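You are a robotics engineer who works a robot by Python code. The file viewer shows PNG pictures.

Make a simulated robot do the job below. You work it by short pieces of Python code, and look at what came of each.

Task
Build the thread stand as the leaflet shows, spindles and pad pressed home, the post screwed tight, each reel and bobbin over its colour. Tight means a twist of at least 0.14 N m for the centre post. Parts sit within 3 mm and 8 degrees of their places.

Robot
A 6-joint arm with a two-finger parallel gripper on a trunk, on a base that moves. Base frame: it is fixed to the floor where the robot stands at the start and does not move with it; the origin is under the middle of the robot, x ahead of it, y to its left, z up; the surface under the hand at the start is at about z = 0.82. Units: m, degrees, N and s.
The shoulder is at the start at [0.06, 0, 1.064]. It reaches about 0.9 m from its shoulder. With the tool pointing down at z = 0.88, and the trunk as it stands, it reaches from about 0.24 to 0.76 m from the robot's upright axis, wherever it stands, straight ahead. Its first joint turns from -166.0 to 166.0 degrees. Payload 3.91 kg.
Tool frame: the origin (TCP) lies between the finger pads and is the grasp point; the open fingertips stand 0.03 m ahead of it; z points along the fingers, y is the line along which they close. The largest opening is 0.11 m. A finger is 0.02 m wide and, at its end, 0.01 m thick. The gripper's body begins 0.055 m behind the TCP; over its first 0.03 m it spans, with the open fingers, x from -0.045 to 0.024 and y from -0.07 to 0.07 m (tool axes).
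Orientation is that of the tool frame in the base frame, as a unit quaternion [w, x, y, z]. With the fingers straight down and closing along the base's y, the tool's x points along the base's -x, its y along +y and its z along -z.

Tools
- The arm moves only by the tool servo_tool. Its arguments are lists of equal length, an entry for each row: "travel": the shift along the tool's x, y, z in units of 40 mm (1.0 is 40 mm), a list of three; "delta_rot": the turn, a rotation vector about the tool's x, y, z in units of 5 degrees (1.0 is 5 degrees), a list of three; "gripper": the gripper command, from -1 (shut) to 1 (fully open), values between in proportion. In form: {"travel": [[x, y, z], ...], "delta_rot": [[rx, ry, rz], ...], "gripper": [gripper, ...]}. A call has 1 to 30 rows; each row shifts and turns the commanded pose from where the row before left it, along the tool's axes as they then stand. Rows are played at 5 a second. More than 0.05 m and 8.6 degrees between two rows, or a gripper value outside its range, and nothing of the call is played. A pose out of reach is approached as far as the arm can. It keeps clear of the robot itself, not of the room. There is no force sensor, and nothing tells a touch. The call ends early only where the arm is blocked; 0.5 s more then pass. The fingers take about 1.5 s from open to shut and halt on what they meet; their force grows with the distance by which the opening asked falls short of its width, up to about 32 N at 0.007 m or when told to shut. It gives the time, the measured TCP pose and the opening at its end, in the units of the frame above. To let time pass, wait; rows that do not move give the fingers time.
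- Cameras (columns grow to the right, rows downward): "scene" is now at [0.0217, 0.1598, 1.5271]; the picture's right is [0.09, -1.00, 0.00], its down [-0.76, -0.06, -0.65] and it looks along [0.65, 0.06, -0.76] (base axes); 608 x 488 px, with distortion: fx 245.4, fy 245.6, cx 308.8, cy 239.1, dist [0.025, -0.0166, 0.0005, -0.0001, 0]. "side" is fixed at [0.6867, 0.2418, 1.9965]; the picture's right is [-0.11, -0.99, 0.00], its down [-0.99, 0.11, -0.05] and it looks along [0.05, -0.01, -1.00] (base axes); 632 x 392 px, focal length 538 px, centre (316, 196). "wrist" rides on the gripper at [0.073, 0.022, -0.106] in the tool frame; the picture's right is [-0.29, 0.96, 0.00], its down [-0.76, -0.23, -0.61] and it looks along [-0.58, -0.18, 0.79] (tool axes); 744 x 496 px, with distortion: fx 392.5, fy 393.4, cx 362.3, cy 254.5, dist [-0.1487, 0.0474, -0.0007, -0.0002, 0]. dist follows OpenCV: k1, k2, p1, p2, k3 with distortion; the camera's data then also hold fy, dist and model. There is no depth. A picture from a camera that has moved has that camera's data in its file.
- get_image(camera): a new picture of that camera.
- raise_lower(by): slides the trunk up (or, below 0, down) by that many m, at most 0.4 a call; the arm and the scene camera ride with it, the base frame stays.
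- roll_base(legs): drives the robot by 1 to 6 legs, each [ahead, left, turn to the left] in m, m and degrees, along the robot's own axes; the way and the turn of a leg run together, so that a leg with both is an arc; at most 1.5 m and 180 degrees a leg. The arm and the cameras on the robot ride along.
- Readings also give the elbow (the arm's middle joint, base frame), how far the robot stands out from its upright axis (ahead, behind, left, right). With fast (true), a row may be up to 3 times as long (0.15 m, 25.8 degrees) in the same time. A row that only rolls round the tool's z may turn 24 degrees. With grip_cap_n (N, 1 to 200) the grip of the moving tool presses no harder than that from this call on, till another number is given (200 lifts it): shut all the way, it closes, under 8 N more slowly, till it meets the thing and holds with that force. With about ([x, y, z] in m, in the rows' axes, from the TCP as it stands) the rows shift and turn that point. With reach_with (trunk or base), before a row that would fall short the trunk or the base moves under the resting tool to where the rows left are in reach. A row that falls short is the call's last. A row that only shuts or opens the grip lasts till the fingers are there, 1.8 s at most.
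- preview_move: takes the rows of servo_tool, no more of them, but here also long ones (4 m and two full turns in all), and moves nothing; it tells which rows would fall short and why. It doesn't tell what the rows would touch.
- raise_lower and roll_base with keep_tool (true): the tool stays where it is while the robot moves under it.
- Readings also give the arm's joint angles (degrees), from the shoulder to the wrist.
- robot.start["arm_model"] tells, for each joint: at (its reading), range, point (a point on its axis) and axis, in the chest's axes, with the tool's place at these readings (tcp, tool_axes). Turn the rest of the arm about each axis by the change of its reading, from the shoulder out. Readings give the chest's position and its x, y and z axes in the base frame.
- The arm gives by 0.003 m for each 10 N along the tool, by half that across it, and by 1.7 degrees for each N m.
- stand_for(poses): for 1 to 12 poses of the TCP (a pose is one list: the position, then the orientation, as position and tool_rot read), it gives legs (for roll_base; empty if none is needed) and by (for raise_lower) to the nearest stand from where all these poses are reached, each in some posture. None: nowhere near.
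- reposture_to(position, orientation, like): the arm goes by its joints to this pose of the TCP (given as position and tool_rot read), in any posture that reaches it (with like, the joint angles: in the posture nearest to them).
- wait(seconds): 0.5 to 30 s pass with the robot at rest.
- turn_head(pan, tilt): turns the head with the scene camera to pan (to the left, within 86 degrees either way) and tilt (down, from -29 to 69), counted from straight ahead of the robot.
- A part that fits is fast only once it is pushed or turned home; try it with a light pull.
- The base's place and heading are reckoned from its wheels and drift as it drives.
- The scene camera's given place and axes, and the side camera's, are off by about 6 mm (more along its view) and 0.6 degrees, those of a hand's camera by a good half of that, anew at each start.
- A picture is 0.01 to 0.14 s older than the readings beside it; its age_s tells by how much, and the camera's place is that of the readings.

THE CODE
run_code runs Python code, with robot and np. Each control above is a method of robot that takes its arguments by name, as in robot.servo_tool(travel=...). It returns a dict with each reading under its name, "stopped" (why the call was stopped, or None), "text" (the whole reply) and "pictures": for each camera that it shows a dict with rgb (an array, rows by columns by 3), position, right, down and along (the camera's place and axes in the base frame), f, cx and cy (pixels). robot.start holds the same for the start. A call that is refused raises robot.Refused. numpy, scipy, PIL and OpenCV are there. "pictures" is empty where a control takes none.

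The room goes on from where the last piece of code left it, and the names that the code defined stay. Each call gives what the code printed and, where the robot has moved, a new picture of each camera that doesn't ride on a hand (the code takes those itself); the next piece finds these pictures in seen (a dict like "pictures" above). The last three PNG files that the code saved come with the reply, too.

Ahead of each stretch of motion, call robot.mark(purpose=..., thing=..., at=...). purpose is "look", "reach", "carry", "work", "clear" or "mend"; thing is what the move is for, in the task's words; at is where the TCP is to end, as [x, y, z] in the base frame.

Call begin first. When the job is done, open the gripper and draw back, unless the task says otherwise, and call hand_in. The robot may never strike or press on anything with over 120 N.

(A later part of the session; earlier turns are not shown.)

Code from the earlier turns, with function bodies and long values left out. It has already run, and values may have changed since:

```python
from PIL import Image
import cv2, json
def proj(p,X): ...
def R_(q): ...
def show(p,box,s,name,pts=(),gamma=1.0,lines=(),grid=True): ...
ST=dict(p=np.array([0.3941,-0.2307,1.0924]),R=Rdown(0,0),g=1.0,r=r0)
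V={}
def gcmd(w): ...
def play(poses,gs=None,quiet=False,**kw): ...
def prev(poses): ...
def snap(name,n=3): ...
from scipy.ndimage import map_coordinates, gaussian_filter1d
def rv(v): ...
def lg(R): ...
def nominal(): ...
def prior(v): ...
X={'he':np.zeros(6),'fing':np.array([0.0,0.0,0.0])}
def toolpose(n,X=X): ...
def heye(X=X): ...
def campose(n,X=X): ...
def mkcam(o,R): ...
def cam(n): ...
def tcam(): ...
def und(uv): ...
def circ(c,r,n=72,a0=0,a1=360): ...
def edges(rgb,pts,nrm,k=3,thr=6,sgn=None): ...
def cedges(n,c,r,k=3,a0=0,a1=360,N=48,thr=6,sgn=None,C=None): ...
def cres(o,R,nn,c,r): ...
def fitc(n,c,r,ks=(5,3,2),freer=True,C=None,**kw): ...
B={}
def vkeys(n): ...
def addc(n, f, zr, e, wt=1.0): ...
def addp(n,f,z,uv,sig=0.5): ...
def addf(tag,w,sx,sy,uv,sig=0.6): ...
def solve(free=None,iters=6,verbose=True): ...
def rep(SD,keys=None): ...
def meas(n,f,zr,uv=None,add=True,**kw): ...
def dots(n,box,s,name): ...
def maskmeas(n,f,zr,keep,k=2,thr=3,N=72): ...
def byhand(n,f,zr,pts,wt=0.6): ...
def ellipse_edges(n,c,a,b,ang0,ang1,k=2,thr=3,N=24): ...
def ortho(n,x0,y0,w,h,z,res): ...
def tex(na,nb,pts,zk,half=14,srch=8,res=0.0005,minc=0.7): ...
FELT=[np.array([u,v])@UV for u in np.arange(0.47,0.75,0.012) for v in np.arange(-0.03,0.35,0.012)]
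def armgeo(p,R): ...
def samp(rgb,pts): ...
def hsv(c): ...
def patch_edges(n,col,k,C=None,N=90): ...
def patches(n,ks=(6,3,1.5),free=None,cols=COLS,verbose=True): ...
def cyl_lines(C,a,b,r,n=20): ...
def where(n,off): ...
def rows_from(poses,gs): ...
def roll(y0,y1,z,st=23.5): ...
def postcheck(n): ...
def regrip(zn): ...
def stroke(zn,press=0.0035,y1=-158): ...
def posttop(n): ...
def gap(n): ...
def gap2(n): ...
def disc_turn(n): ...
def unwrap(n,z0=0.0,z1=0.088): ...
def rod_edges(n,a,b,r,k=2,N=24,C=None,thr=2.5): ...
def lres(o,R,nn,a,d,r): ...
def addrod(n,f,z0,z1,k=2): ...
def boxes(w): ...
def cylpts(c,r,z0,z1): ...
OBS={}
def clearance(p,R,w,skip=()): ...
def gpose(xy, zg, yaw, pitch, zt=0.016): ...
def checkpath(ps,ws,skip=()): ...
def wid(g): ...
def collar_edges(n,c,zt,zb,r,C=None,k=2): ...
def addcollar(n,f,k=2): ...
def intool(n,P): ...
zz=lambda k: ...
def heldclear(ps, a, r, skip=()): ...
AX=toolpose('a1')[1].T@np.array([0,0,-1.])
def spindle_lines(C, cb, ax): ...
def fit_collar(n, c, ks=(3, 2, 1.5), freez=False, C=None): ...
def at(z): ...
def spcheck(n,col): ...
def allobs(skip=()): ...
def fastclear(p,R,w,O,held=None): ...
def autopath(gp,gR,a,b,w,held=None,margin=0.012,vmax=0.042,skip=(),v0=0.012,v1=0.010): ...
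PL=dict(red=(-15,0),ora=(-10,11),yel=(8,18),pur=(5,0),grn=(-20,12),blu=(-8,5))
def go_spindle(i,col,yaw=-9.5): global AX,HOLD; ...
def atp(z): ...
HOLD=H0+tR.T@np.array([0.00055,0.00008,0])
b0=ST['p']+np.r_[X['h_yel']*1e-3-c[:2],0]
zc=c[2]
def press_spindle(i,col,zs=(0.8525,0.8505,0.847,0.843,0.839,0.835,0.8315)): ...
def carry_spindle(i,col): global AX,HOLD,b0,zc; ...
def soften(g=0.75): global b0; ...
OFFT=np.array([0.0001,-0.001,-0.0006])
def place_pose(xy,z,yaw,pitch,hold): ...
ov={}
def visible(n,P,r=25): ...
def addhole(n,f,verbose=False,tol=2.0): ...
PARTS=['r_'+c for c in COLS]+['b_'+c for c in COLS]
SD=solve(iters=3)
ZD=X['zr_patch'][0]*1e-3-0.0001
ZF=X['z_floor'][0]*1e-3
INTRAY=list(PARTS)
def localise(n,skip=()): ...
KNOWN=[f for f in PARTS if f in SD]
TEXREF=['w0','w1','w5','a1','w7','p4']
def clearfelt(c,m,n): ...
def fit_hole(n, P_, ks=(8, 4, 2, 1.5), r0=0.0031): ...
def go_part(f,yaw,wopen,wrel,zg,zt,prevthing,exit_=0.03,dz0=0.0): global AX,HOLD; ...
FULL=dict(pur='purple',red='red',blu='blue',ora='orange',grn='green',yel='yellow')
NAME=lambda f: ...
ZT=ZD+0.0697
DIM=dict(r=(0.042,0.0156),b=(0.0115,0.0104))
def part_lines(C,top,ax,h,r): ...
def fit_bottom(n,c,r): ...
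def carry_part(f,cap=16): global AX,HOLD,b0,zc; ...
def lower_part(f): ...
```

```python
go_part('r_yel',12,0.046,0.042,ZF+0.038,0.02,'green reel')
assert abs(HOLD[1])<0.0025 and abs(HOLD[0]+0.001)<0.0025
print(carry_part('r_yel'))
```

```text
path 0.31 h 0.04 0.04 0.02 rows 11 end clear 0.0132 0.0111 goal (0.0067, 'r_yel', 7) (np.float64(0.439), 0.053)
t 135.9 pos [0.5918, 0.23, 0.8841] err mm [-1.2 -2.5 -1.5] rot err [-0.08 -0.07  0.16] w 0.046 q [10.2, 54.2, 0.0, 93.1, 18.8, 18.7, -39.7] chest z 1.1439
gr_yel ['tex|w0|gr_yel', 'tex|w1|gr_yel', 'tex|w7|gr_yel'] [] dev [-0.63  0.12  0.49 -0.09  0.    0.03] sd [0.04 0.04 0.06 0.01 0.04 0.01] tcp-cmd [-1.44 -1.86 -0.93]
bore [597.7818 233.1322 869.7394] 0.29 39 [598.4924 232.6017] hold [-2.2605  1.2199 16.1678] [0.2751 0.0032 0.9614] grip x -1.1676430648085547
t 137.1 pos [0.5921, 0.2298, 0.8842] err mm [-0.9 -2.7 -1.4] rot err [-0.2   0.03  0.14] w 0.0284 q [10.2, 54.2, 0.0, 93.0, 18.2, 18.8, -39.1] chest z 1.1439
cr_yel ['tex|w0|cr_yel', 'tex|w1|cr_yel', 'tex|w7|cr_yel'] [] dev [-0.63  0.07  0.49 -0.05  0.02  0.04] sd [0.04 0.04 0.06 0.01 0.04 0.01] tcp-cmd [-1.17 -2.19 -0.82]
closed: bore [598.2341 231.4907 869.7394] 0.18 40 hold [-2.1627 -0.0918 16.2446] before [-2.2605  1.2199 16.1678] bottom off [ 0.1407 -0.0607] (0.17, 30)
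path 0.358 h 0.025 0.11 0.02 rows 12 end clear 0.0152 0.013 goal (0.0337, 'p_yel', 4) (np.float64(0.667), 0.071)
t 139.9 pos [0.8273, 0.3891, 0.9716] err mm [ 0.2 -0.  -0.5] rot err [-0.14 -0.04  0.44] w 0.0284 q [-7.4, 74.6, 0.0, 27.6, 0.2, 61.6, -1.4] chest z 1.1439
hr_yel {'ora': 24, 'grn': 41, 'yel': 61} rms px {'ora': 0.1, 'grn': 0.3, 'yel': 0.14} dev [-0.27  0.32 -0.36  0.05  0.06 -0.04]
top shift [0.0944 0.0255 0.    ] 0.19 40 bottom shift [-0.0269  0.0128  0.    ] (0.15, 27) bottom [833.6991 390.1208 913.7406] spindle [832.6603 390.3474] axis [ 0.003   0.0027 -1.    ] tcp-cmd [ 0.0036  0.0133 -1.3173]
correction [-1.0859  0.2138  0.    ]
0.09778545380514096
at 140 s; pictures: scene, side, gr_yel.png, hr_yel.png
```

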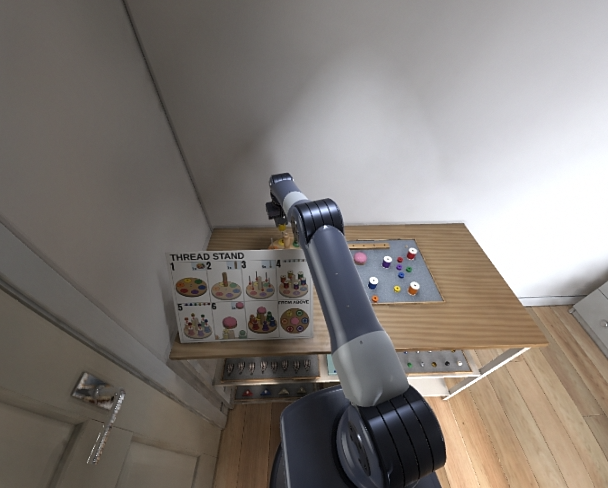

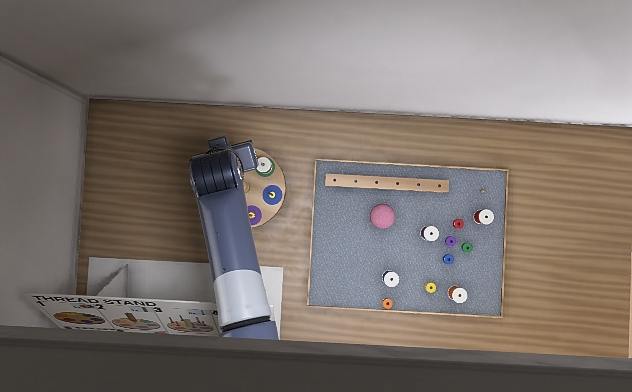

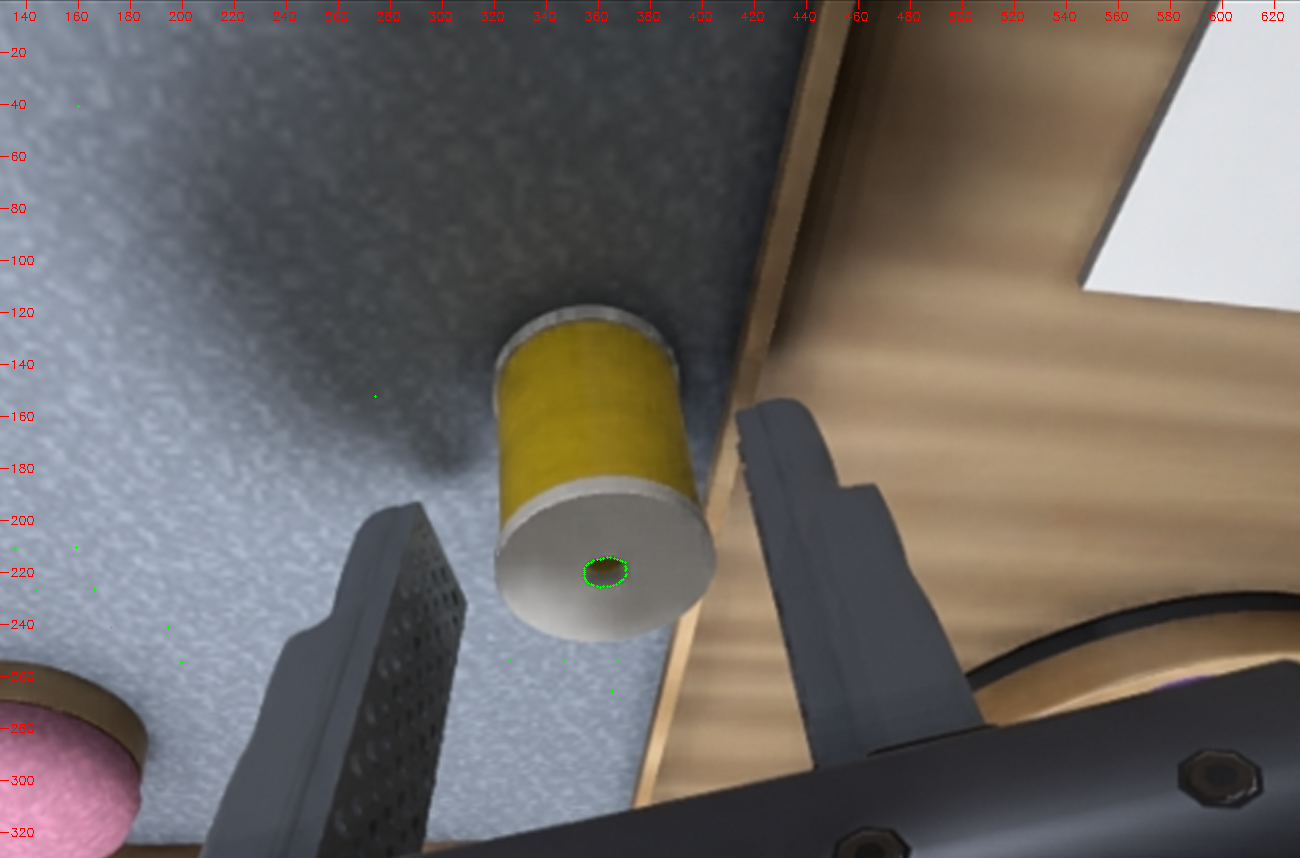

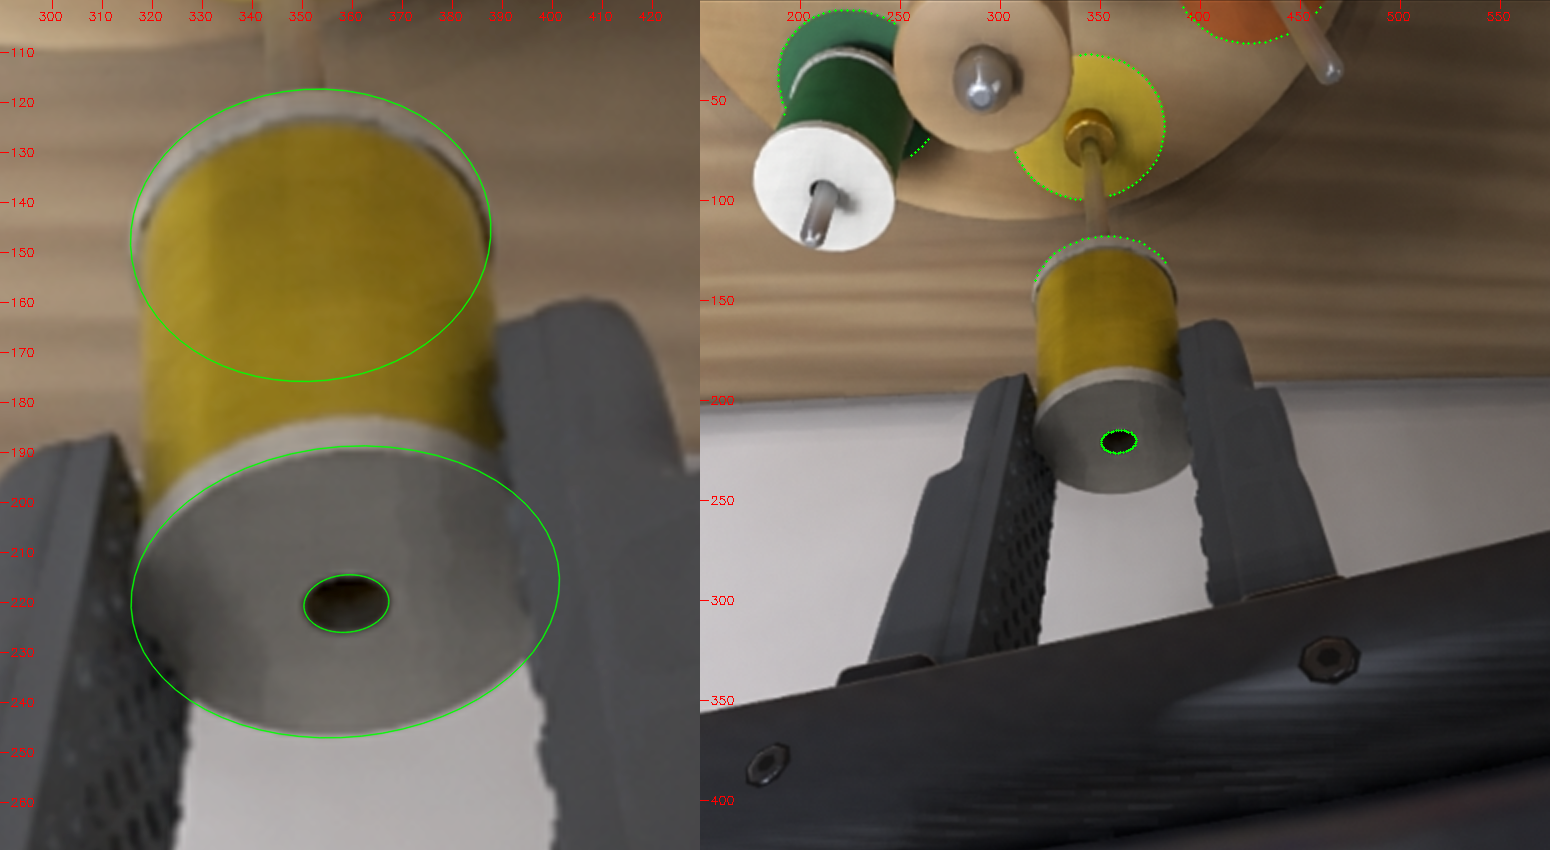

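```python
e=lower_part('r_yel'); print(e); assert e<1.6
OFFD=np.array([-0.0006,0.0,-0.0012]); OFFT=np.array([-0.0004,-0.0014,-0.0009])
PL['ora']=(44,11.5)
go_part('r_ora',-38,0.046,0.041,ZF+0.038,0.02,'yellow reel')
assert abs(HOLD[1])<0.0025 and abs(HOLD[0]+0.001)<0.0025
print(carry_part('r_ora'))
```

```text
t 141.9 pos [0.8251, 0.3888, 0.9052] err mm [-1.  -0.5 -1.1] rot err [-0.13 -0.16  0.44] w 0.0283 q [-7.4, 80.1, 0.0, 28.0, 0.2, 55.7, -1.4] chest z 1.1439
sr_yel {'blu': 27, 'ora': 58, 'grn': 33, 'yel': 32} rms px {'blu': 0.13, 'ora': 0.17, 'grn': 0.12, 'yel': 0.13} dev [ 0.66  0.43  0.22 -0.01  0.02 -0.04]
top if rigid [831.8814 389.7939 889.7997] wanted [832.6603 390.3474 889.6546] tcp-cmd [-0.7941 -0.36   -1.4829]
0.9665308623203588
path 0.625 h 0.11 0.025 0.02 rows 18 end clear 0.0132 0.0111 goal (0.0052, 'r_ora', 7) (np.float64(0.471), 0.281)
t 147.0 pos [0.4934, -0.0386, 0.8847] err mm [ 0.5 -1.6 -1.6] rot err [-0.05 -0.01 -0.  ] w 0.0452 q [41.2, 56.5, 0.0, 85.5, 1.5, 26.4, -4.9] chest z 1.1445
gr_ora ['tex|w0|gr_ora', 'tex|w1|gr_ora', 'tex|w5|gr_ora', 'tex|a1|gr_ora', 'tex|p4|gr_ora'] ['b_yel'] dev [ 0.6  -0.45  0.17  0.01 -0.01  0.09] sd [0.02 0.03 0.04 0.02 0.01 0.01] tcp-cmd [ 1.49 -2.   -1.57]
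bore [495.6048 -40.7606 869.7394] 0.23 40 [495.6577 -40.8186] hold [ 0.9853 -0.6747 15.0667] [0.1997 0.0004 0.9799] grip x 1.7784652642962353
t 148.5 pos [0.4948, -0.0398, 0.8846] err mm [ 1.9 -2.8 -1.7] rot err [ 0.02  0.2  -0.01] w 0.0296 q [41.2, 56.6, 0.0, 85.3, 1.4, 26.8, -4.7] chest z 1.1445
cr_ora ['tex|w0|cr_ora', 'tex|w1|cr_ora', 'tex|w5|cr_ora', 'tex|a1|cr_ora', 'tex|p4|cr_ora'] ['b_yel'] dev [ 0.48 -0.07 -0.18 -0.03  0.    0.1 ] sd [0.02 0.03 0.04 0.02 0.01 0.01] tcp-cmd [ 2.06 -2.1  -1.47]
closed: bore [496.2716 -40.2156 869.7394] 0.26 38 hold [ 1.2616 -0.0971 15.1063] before [ 0.9853 -0.6747 15.0667] bottom off [ 0.1006 -0.1266] (0.11, 30)
path 0.629 h 0.025 0.14 0 rows 19 end clear 0.0152 0.013 goal (0.0336, 'p_ora', 4) (np.float64(0.664), 0.074)
t 153.4 pos [0.7918, 0.4375, 0.9706] err mm [-1.7 -0.2 -1.5] rot err [-0.25  0.14  0.  ] w 0.0296 q [-9.9, 73.6, 0.0, 29.1, 6.8, 67.9, -36.4] chest z 1.1443
hr_ora {'red': 13, 'ora': 86, 'grn': 21, 'yel': 30} rms px {'red': 0.11, 'ora': 0.11, 'grn': 0.31, 'yel': 0.33} dev [ 0.53 -0.08  0.03  0.03  0.03 -0.1 ]
top shift [-0.0214  0.0658  0.    ] 0.28 40 bottom shift [-0.0301  0.0658  0.    ] (0.23, 28) bottom [793.4214 438.3611 913.3376] spindle [794.2856 438.9632] axis [-0.0013 -0.0014 -1.    ] tcp-cmd [-1.3281 -0.3716 -1.7092]
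correction [0.875  0.5692 0.    ]
0.07238800357200695
at 153 s; pictures: scene, side, sr_yel.png, gr_ora.png, hr_ora.png
```

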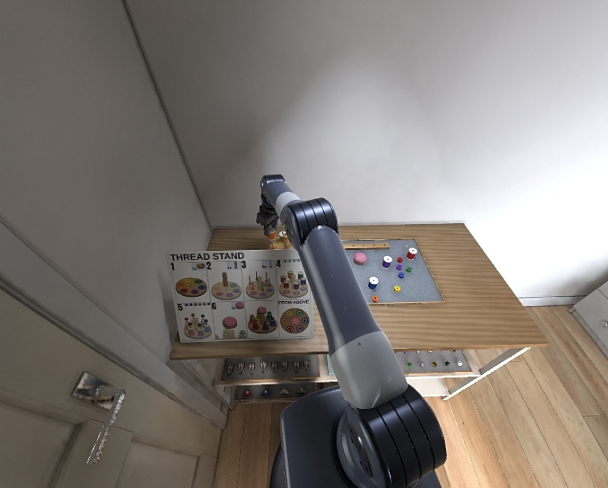

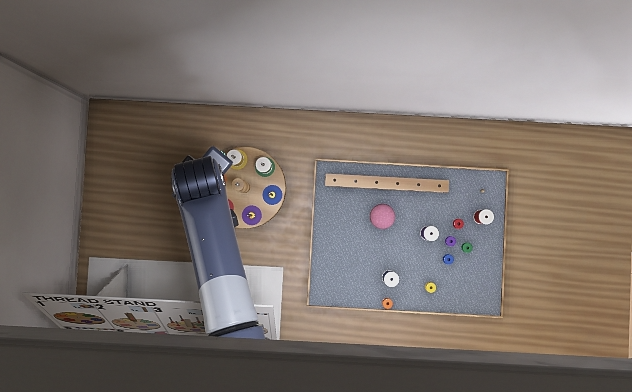

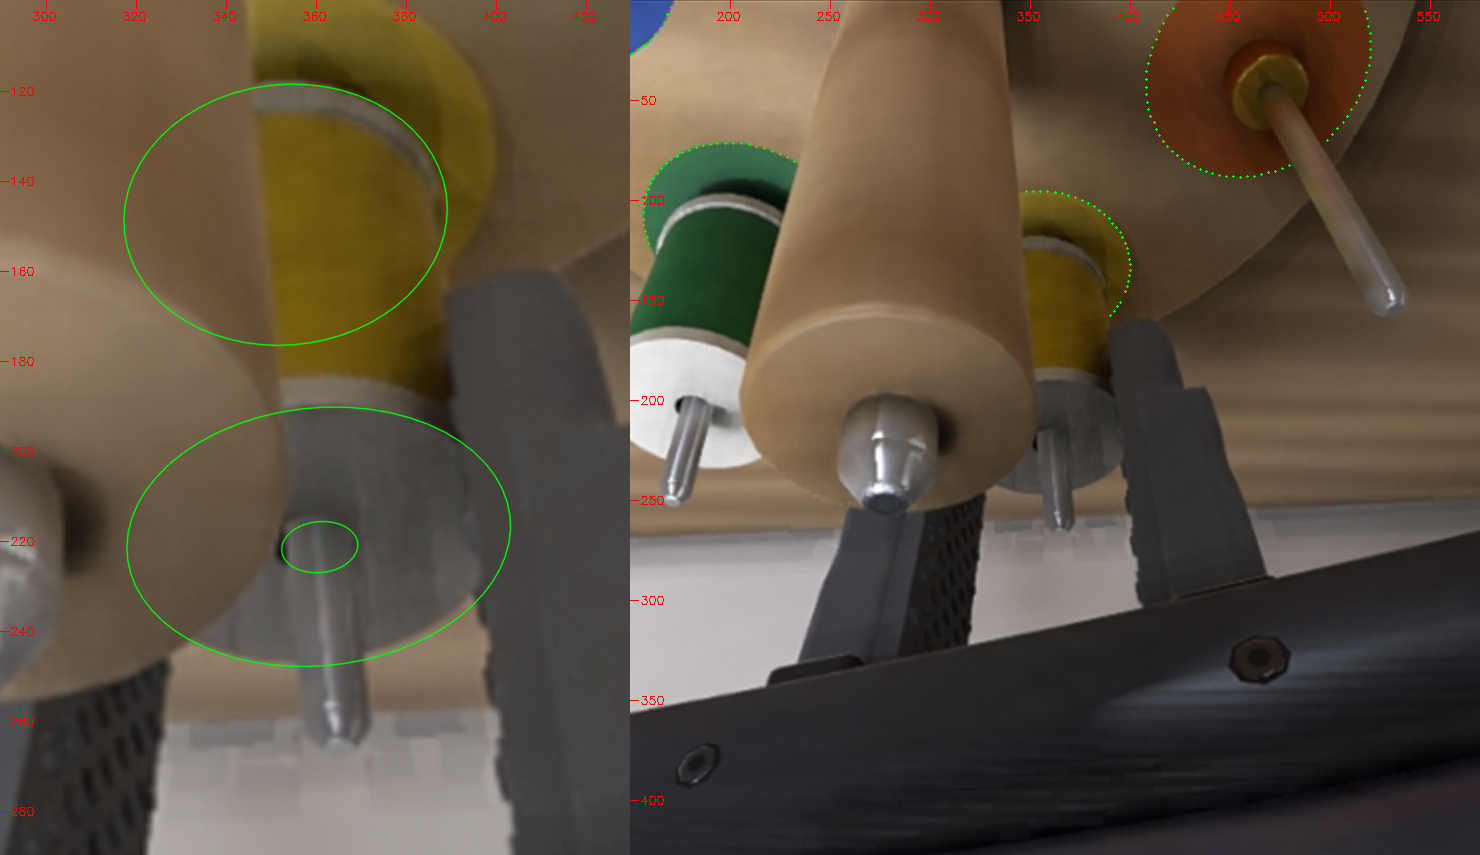

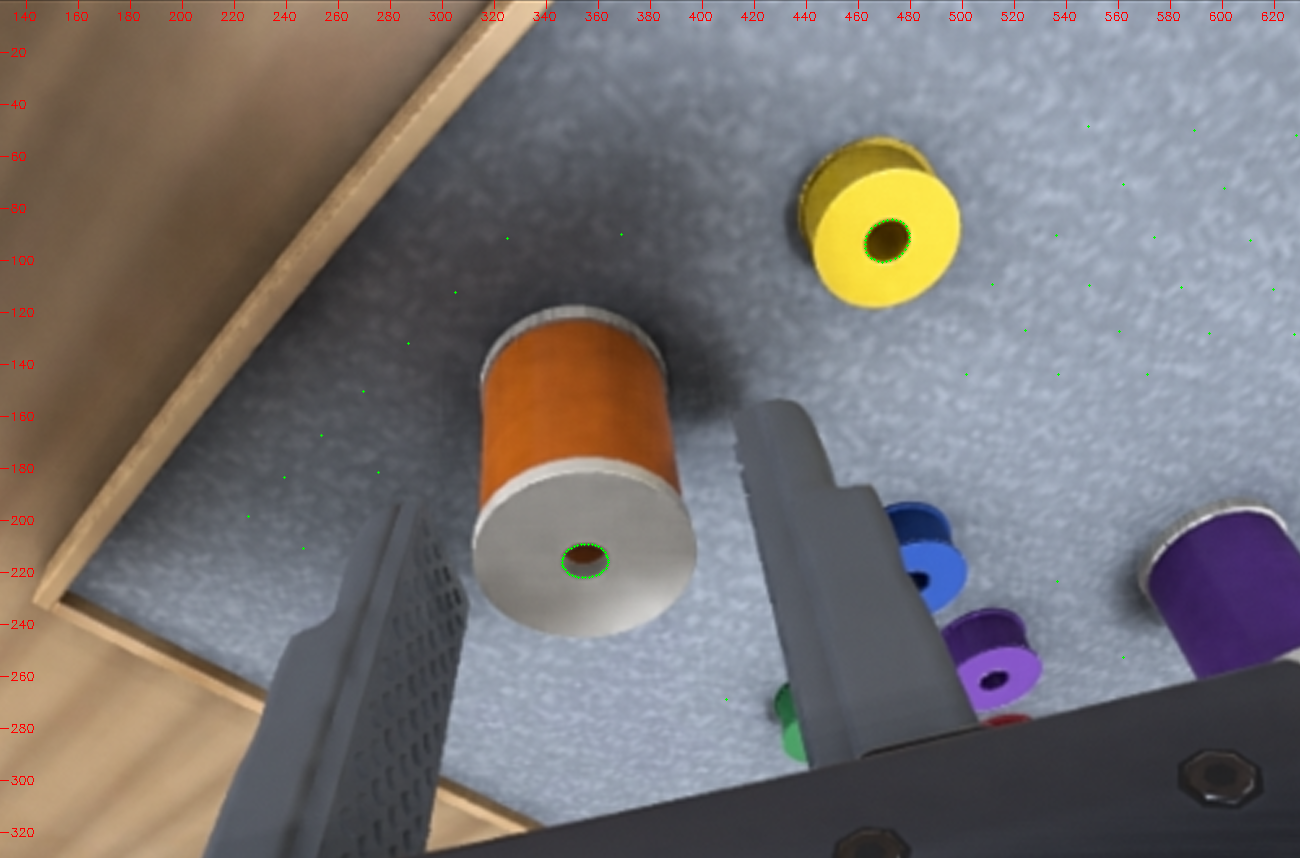

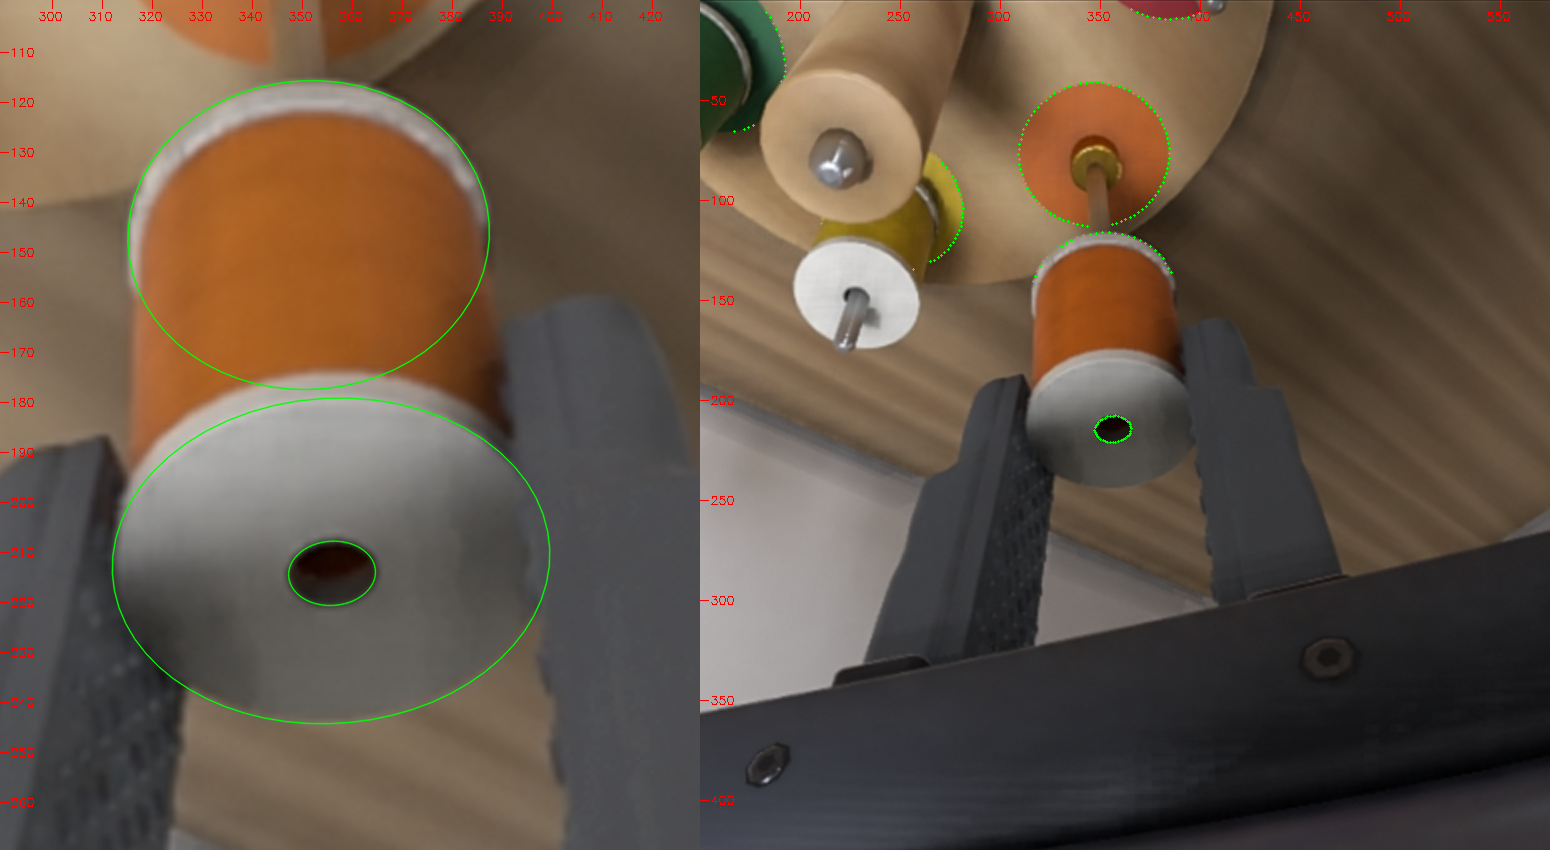

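```python
e=lower_part('r_ora'); print(e); assert e<1.6
go_part('r_red',-30,0.046,0.041,ZF+0.038,0.02,'orange reel')
assert abs(HOLD[1])<0.0025 and abs(HOLD[0])<0.003
print(carry_part('r_red'))
```

```text
t 155.4 pos [0.7928, 0.4366, 0.9045] err mm [-1.4 -1.6 -2.2] rot err [-0.24  0.14 -0.11] w 0.0296 q [-9.9, 79.5, 0.0, 28.6, 7.1, 62.6, -37.1] chest z 1.1443
sr_ora {'red': 37, 'ora': 67, 'grn': 46, 'yel': 27} rms px {'red': 0.14, 'ora': 0.36, 'grn': 0.13, 'yel': 0.16} dev [ 0.37  0.28  0.66 -0.07 -0.03  0.  ]
top if rigid [794.2386 438.2688 889.8779] wanted [794.2856 438.9632 889.6546] tcp-cmd [-1.3124 -1.004  -1.7858]
0.7309287194337739
path 0.663 h 0.14 0.025 0 rows 19 end clear 0.0132 0.0114 goal (0.0043, 'r_red', 7) (np.float64(0.667), 0.255)
t 160.9 pos [0.6506, -0.116, 0.8875] err mm [ 0.9 -1.8  0.9] rot err [-0.02 -0.03  0.43] w 0.0467 q [37.3, 82.0, 0.0, 26.0, 0.6, 67.9, -8.2] chest z 1.1432
gr_red ['tex|w0|gr_red', 'tex|w1|gr_red', 'tex|w5|gr_red', 'tex|p4|gr_red'] ['b_red'] dev [ 0.31  0.03 -1.01 -0.    0.   -0.04] sd [0.03 0.03 0.03 0.03 0.03 0.01] tcp-cmd [ 1.31 -1.65 -0.93]
bore [ 650.6081 -116.2729  869.7394] 0.29 39 [ 650.5193 -116.3007] hold [ 1.2564 -0.5691 15.9046] [ 0.0695 -0.      0.9976] grip x 1.5324931836370235
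t 162.2 pos [0.6511, -0.1162, 0.8873] err mm [ 1.4 -2.   0.7] rot err [ 0.09 -0.06  0.43] w 0.0287 q [37.3, 82.2, 0.0, 25.8, 0.7, 68.0, -8.2] chest z 1.1432
cr_red ['tex|w0|cr_red', 'tex|w1|cr_red', 'tex|w5|cr_red', 'tex|p4|cr_red'] ['b_red'] dev [ 0.41 -0.04 -1.05 -0.01 -0.01 -0.03] sd [0.03 0.03 0.03 0.03 0.03 0.01] tcp-cmd [ 1.89 -1.88 -1.24]
closed: bore [ 651.2112 -115.9134  869.7394] 0.29 38 hold [ 1.5139 -0.0691 15.5688] before [ 1.2564 -0.5691 15.9046] bottom off [ 0.3894 -1.1424] (0.48, 18)
path 0.588 h 0.04 0.04 0 rows 18 end clear 0.0152 0.0131 goal (0.0288, 'post', 7) (np.float64(0.627), 0.085)
t 167.0 pos [0.734, 0.4279, 0.97] err mm [ 0.  -2.1 -2.7] rot err [-0.04  0.04  0.19] w 0.0287 q [-12.7, 65.8, 0.0, 44.3, -2.5, 66.5, 35.2] chest z 1.1432
hr_red {'pur': 86, 'red': 79, 'blu': 67, 'ora': 50} rms px {'pur': 0.11, 'red': 0.17, 'blu': 0.28, 'ora': 0.33} dev [ 0.3  -0.23  0.58 -0.07 -0.05 -0.02]
top shift [ 0.0588 -0.001   0.    ] 0.25 40 bottom shift [0.7586 0.2655 0.    ] (0.28, 27) bottom [733.5687 427.6351 913.0946] spindle [732.9549 430.0287] axis [-0.0004 -0.0031 -1.    ] tcp-cmd [ 0.0038 -2.3033 -1.9599]
correction [-0.6433  2.3942  0.    ]
0.8037322045923575
at 167 s; pictures: scene, side, sr_ora.png, gr_red.png, hr_red.png
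```

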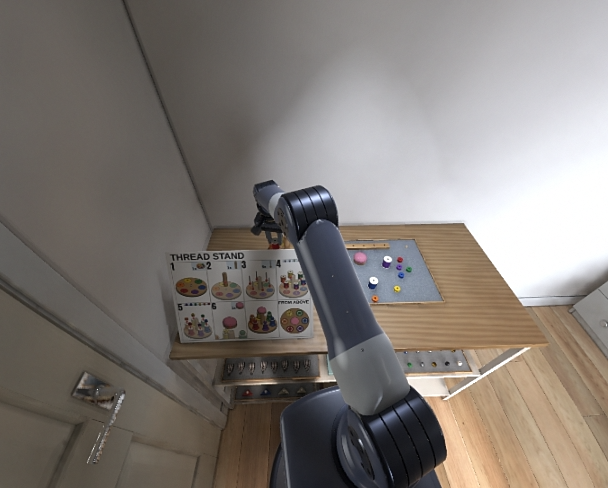

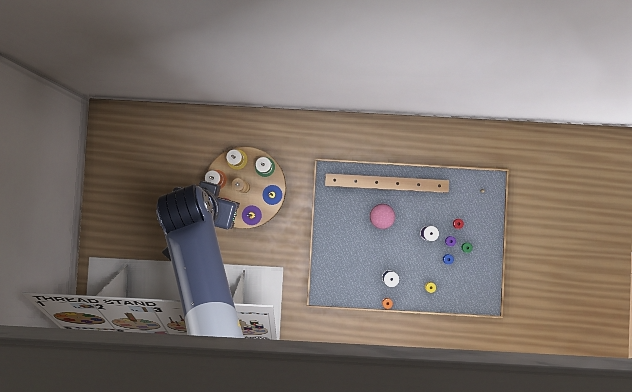

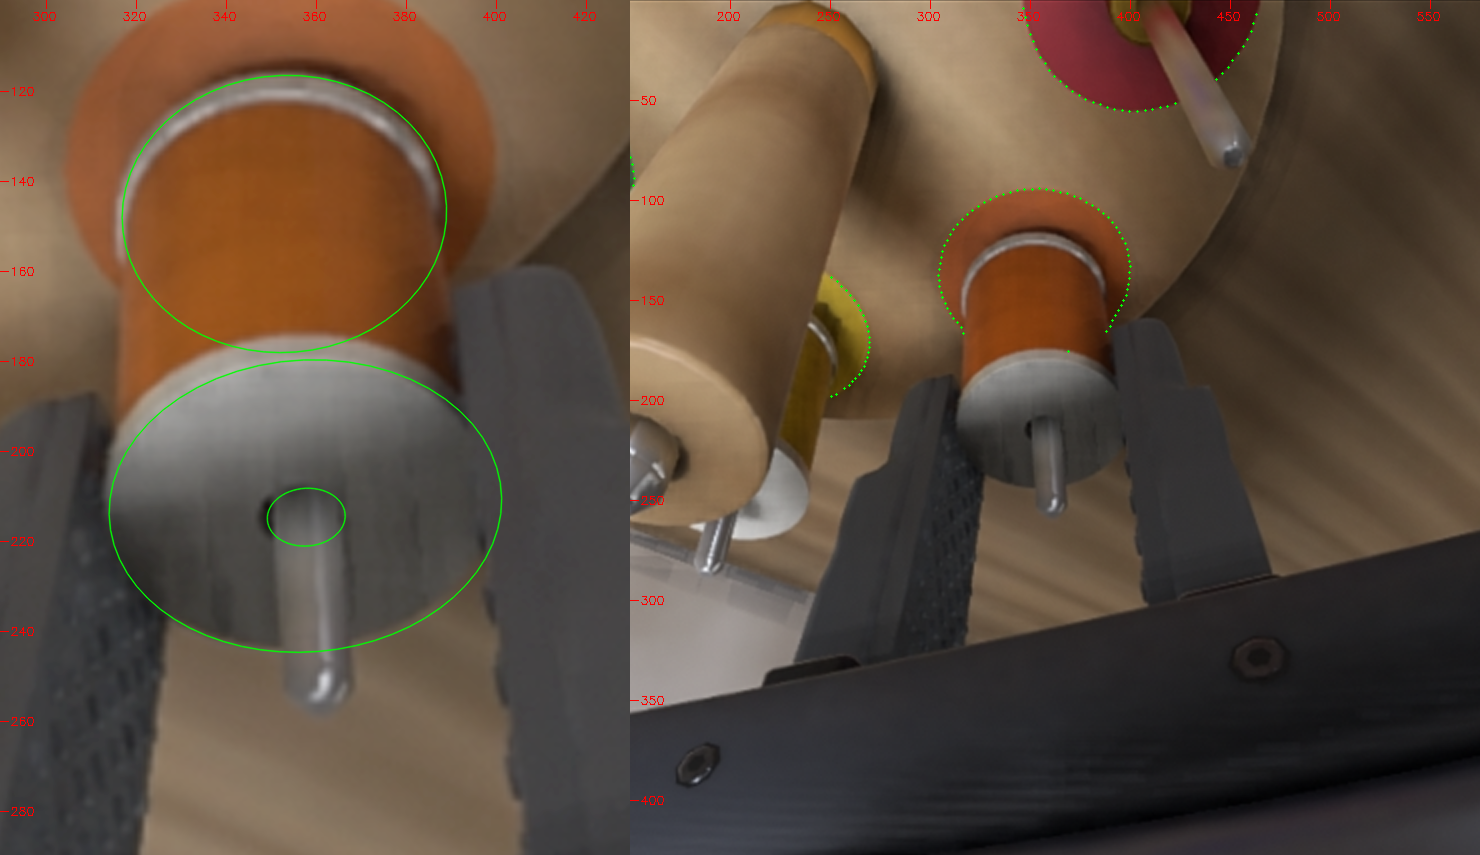

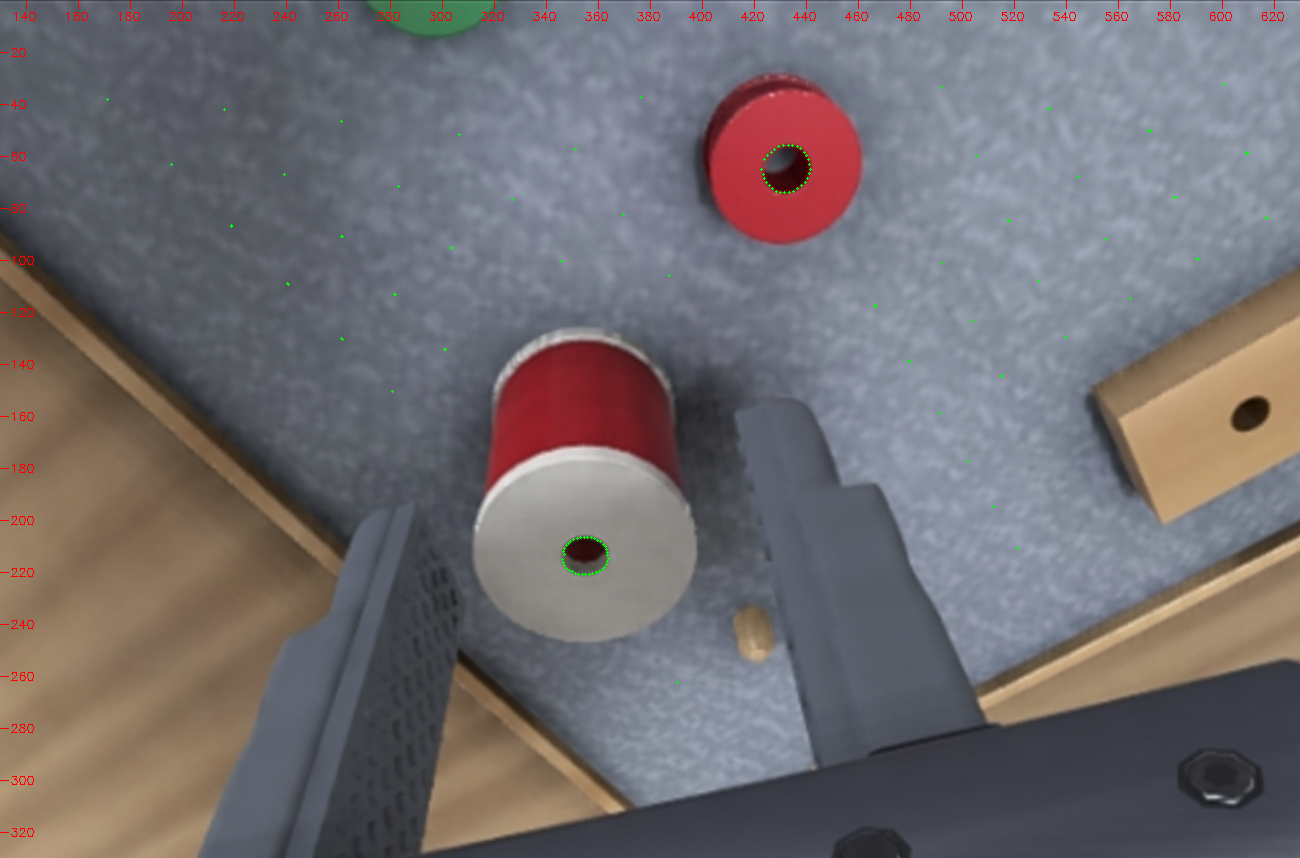

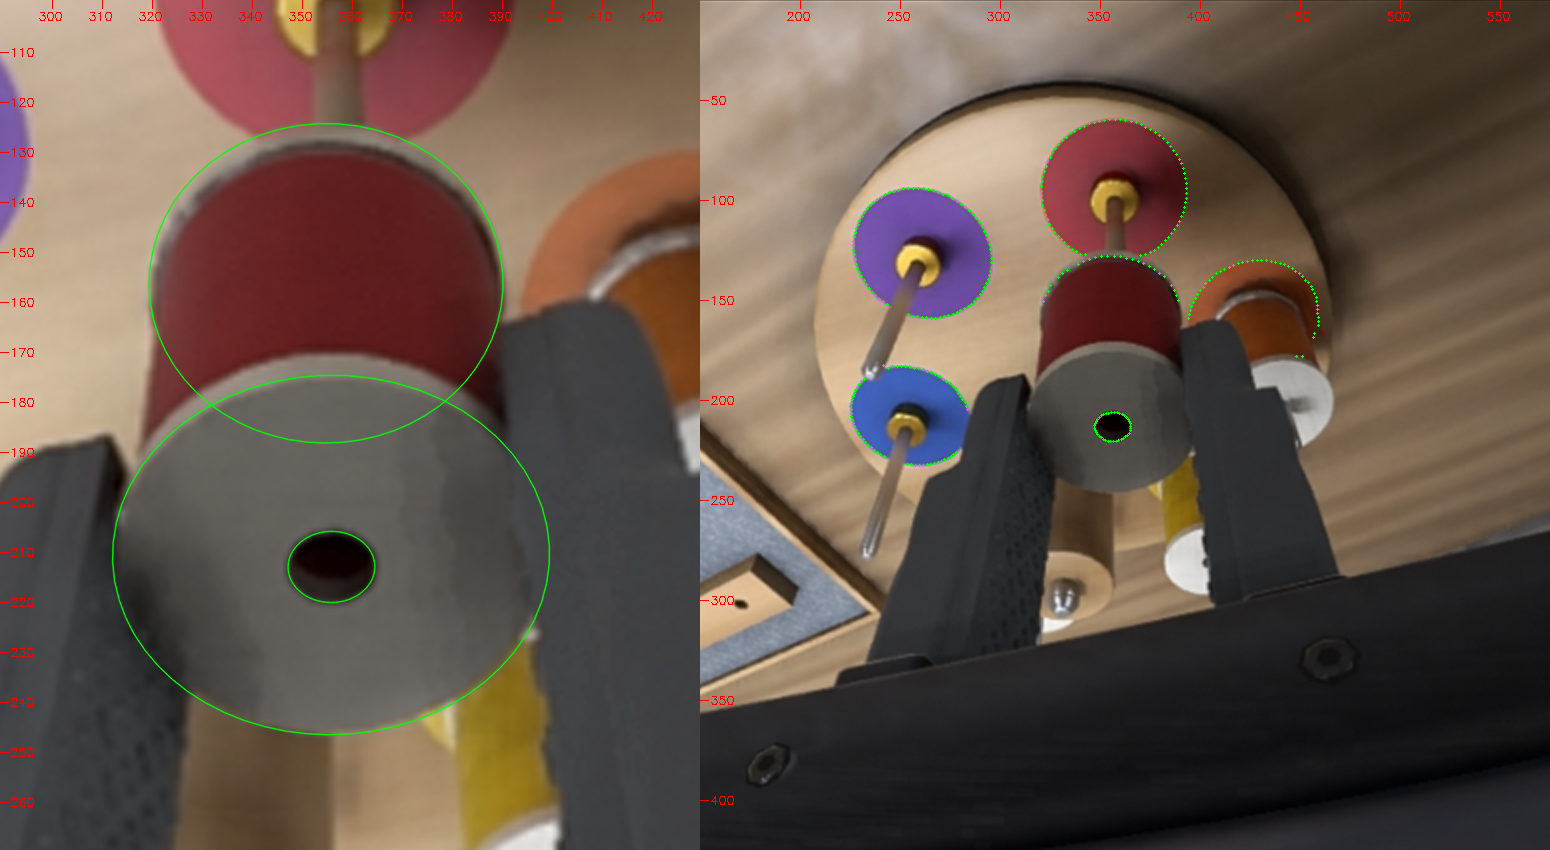

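```python
def lower_part(f):
    global b0,zc
    col=f[2:]; h,r=DIM[f[0]]; seat=ZD+0.008+(0.042 if f[0]=='b' else 0); soften(0.9)
    zs=[ZT+0.002,ZT-0.001,ZT-0.006,ZT-0.017,ZT-0.032,ZT-0.046,seat+0.006,seat+0.0003] if f[0]=='r' else [ZT+0.002,ZT-0.001,ZT-0.006,ZT-0.013,seat+0.0005]
    robot.mark(purpose='carry',thing=NAME(f),at=at(seat)[0].tolist())
    if np.linalg.norm(b0-ST['p'])>0.0013:
        play([at(ZT+0.0022)]); n='k'+f; snap(n); patches(n,verbose=False); bot=where(n,HOLD+h*AX)
        b0=ST['p']+np.r_[X['h_'+col]*1e-3-bot[:2],0]; zc=bot[2]; print('recheck',(b0-ST['p'])*1e3); assert np.linalg.norm(b0-ST['p'])<0.0016; soften(0.7); zs=[ZT+0.0005,ZT-0.002]+zs[2:]
    play([at(z) for z in zs]); n='s'+f; snap(n); patches(n)
    w=where(n,HOLD); want=np.r_[X['h_'+col]*1e-3,seat+h]; C=cam(n)
    print('top if rigid',w*1e3,'wanted',want*1e3,'tcp-cmd',(toolpose(n)[0]-ST['p'])*1e3)
    L=part_lines(C,want,np.array([0,0,-1.]),h,r)
    a=show(V[n],(290,100,430,290),4.5,None,lines=L,gamma=0.8); b=dots(n,(150,0,575,428),2,None); Image.fromarray(np.hstack([a[:855],b[:855]])).save(n+'.png')
    OBS['o'+f]=cylpts(X['h_'+col]*1e-3,r,seat,seat+h)
    # the part must not have moved in the hand
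    g=lambda m:cv2.GaussianBlur(np.log(V[m]['rgb'].astype(np.float32).mean(2)+8),(0,0),1)
    return np.linalg.norm(w-want)*1e3
e=lower_part('r_red'); print(e); assert e<1.6
```

```text
t 167.5 pos [0.7312, 0.4291, 0.9693] err mm [-2.2 -3.1 -1.9] rot err [-0.06 -0.07  0.19] w 0.0287 q [-13.0, 65.8, 0.0, 44.6, -2.5, 66.3, 35.5] chest z 1.1432
recheck [ 0.733  -0.7298  0.    ]
t 169.5 pos [0.7328, 0.4302, 0.906] err mm [-1.1 -1.4 -1.1] rot err [-0.04  0.04  0.19] w 0.0287 q [-12.9, 71.8, 0.0, 44.3, -2.7, 60.6, 35.7] chest z 1.1432
sr_red {'pur': 86, 'red': 53, 'blu': 34, 'ora': 31, 'yel': 25} rms px {'pur': 0.11, 'red': 0.09, 'blu': 0.48, 'ora': 0.24, 'yel': 0.14} dev [ 0.1   0.16  0.16 -0.04 -0.04 -0.04]
top if rigid [732.9228 430.4431 889.9789] wanted [732.9549 430.0287 889.6546] tcp-cmd [-0.6084 -1.2706 -1.4443]
0.5271507986662104
at 169 s; pictures: scene, side, sr_red.png
```

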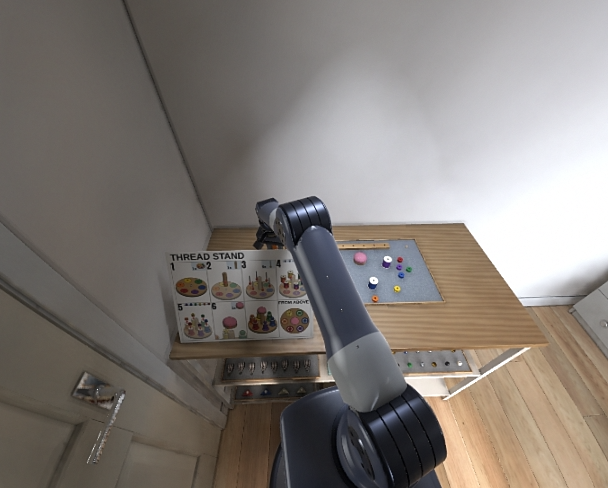

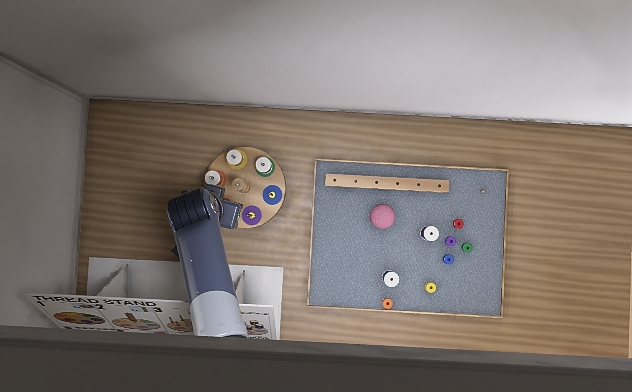

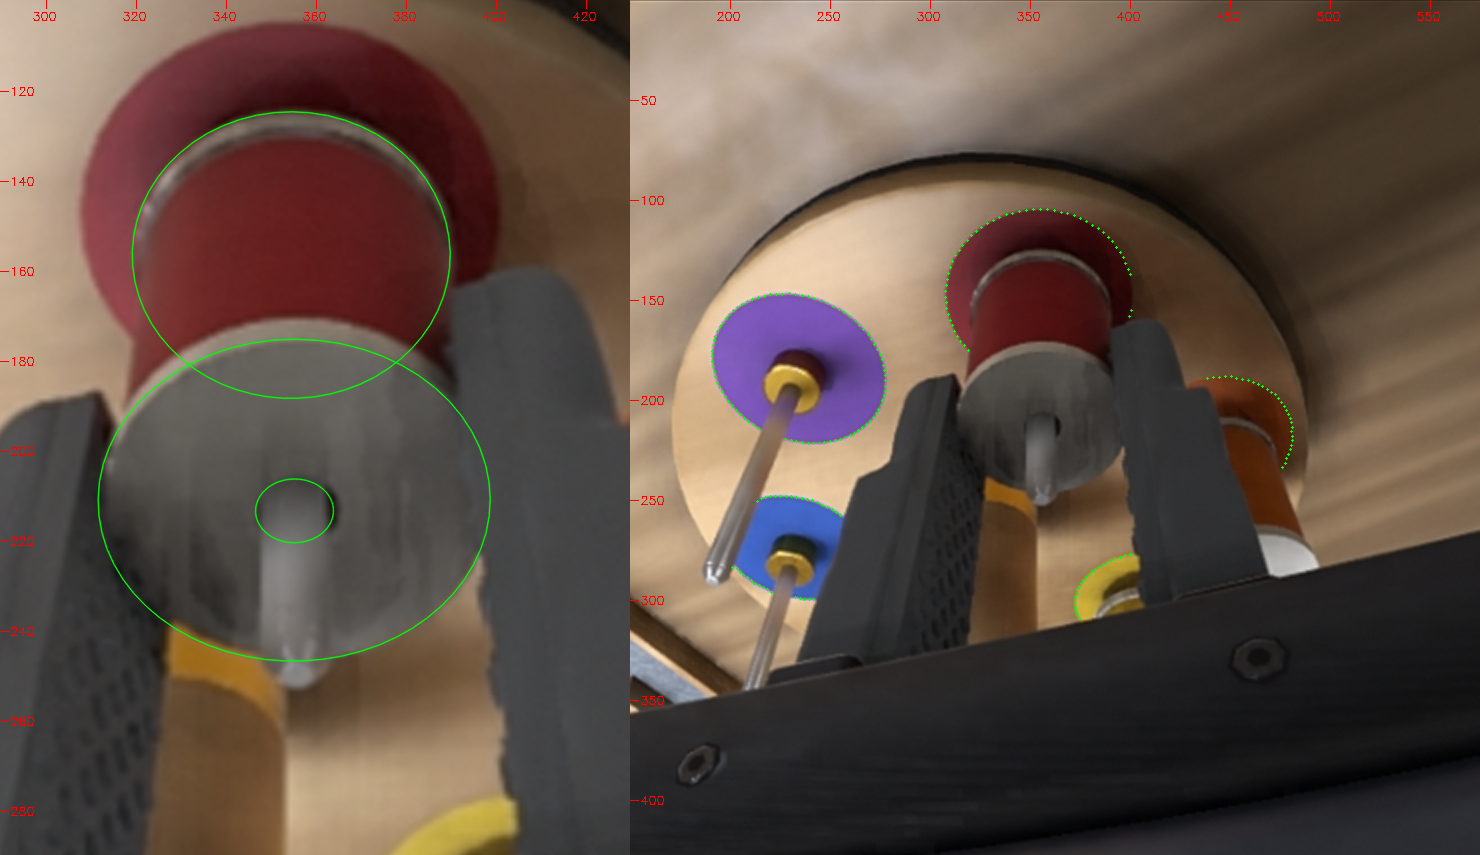

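```python
OFFD=np.array([-0.0007,-0.0007,-0.0015]); OFFT=np.array([0.0007,-0.0017,-0.001])
go_part('r_pur',-12,0.046,0.041,ZF+0.038,0.02,'red reel')
assert abs(HOLD[1])<0.0025 and abs(HOLD[0])<0.003
print(carry_part('r_pur'))
```

```text
path 0.509 h 0.06 0.025 0 rows 16 end clear 0.0132 0.0119 goal (0.005, 'r_pur', 7) (np.float64(0.598), 0.218)
t 174.2 pos [0.6292, 0.0029, 0.8849] err mm [ 0.8 -0.9 -1.9] rot err [0.01 0.11 0.41] w 0.0459 q [29.3, 70.0, 0.0, 52.7, -0.1, 57.4, -17.8] chest z 1.1438
gr_pur ['tex|w0|gr_pur', 'tex|w1|gr_pur', 'tex|w5|gr_pur', 'tex|a1|gr_pur', 'tex|p4|gr_pur'] ['b_pur', 'b_grn'] dev [ 0.85 -0.16 -0.56  0.01  0.02 -0.1 ] sd [0.02 0.02 0.01 0.01 0.02 0.  ] tcp-cmd [ 1.83 -1.45 -2.3 ]
bore [629.0414   2.0816 869.7394] 0.33 35 [629.1017   2.0587] hold [ 1.081  -0.4644 14.7289] [-0.0026  0.0003  1.    ] grip x 1.070670021570464
t 175.5 pos [0.6291, 0.0027, 0.8854] err mm [ 0.7 -1.1 -1.4] rot err [0.   0.   0.41] w 0.0301 q [29.4, 69.8, 0.0, 52.8, 0.0, 57.3, -17.8] chest z 1.1438
cr_pur ['tex|w0|cr_pur', 'tex|w1|cr_pur', 'tex|w5|cr_pur', 'tex|a1|cr_pur', 'tex|p4|cr_pur'] ['b_pur', 'b_grn'] dev [ 0.77 -0.19 -0.57  0.02  0.   -0.08] sd [0.02 0.02 0.01 0.01 0.02 0.  ] tcp-cmd [ 1.65 -1.64 -1.84]
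closed: bore [629.2139   2.1961 869.7394] 0.34 35 hold [ 0.8332 -0.0928 15.1885] before [ 1.081  -0.4644 14.7289] bottom off [0.1846 0.0753] (0.15, 29)
path 0.414 h 0.025 0.025 0 rows 14 end clear 0.0152 0.0134 goal (0.0348, 'p_pur', 7) (np.float64(0.607), 0.091)
t 179.2 pos [0.7106, 0.3721, 0.9703] err mm [-1.  -1.2 -2.2] rot err [ 0.02 -0.23  0.15] w 0.03 q [-7.2, 62.4, 0.0, 51.3, 0.0, 66.0, -1.1] chest z 1.1434
hr_pur {'pur': 70, 'red': 65, 'blu': 52, 'ora': 38, 'grn': 9} rms px {'pur': 0.11, 'red': 0.38, 'blu': 0.15, 'ora': 0.79, 'grn': 0.19} dev [ 0.6   0.41 -0.19 -0.22  0.23 -0.02]
top shift [0.0768 0.0118 0.    ] 0.23 40 bottom shift [0.0015 0.1334 0.    ] (0.17, 22) bottom [710.6115 372.7862 912.9573] spindle [710.08   372.4254] axis [ 0.0001 -0.0028 -1.    ] tcp-cmd [-0.1586 -0.1742 -2.3983]
correction [-0.5699 -0.3666  0.    ]
0.13335958673577533
at 179 s; pictures: scene, side, gr_pur.png, hr_pur.png
```

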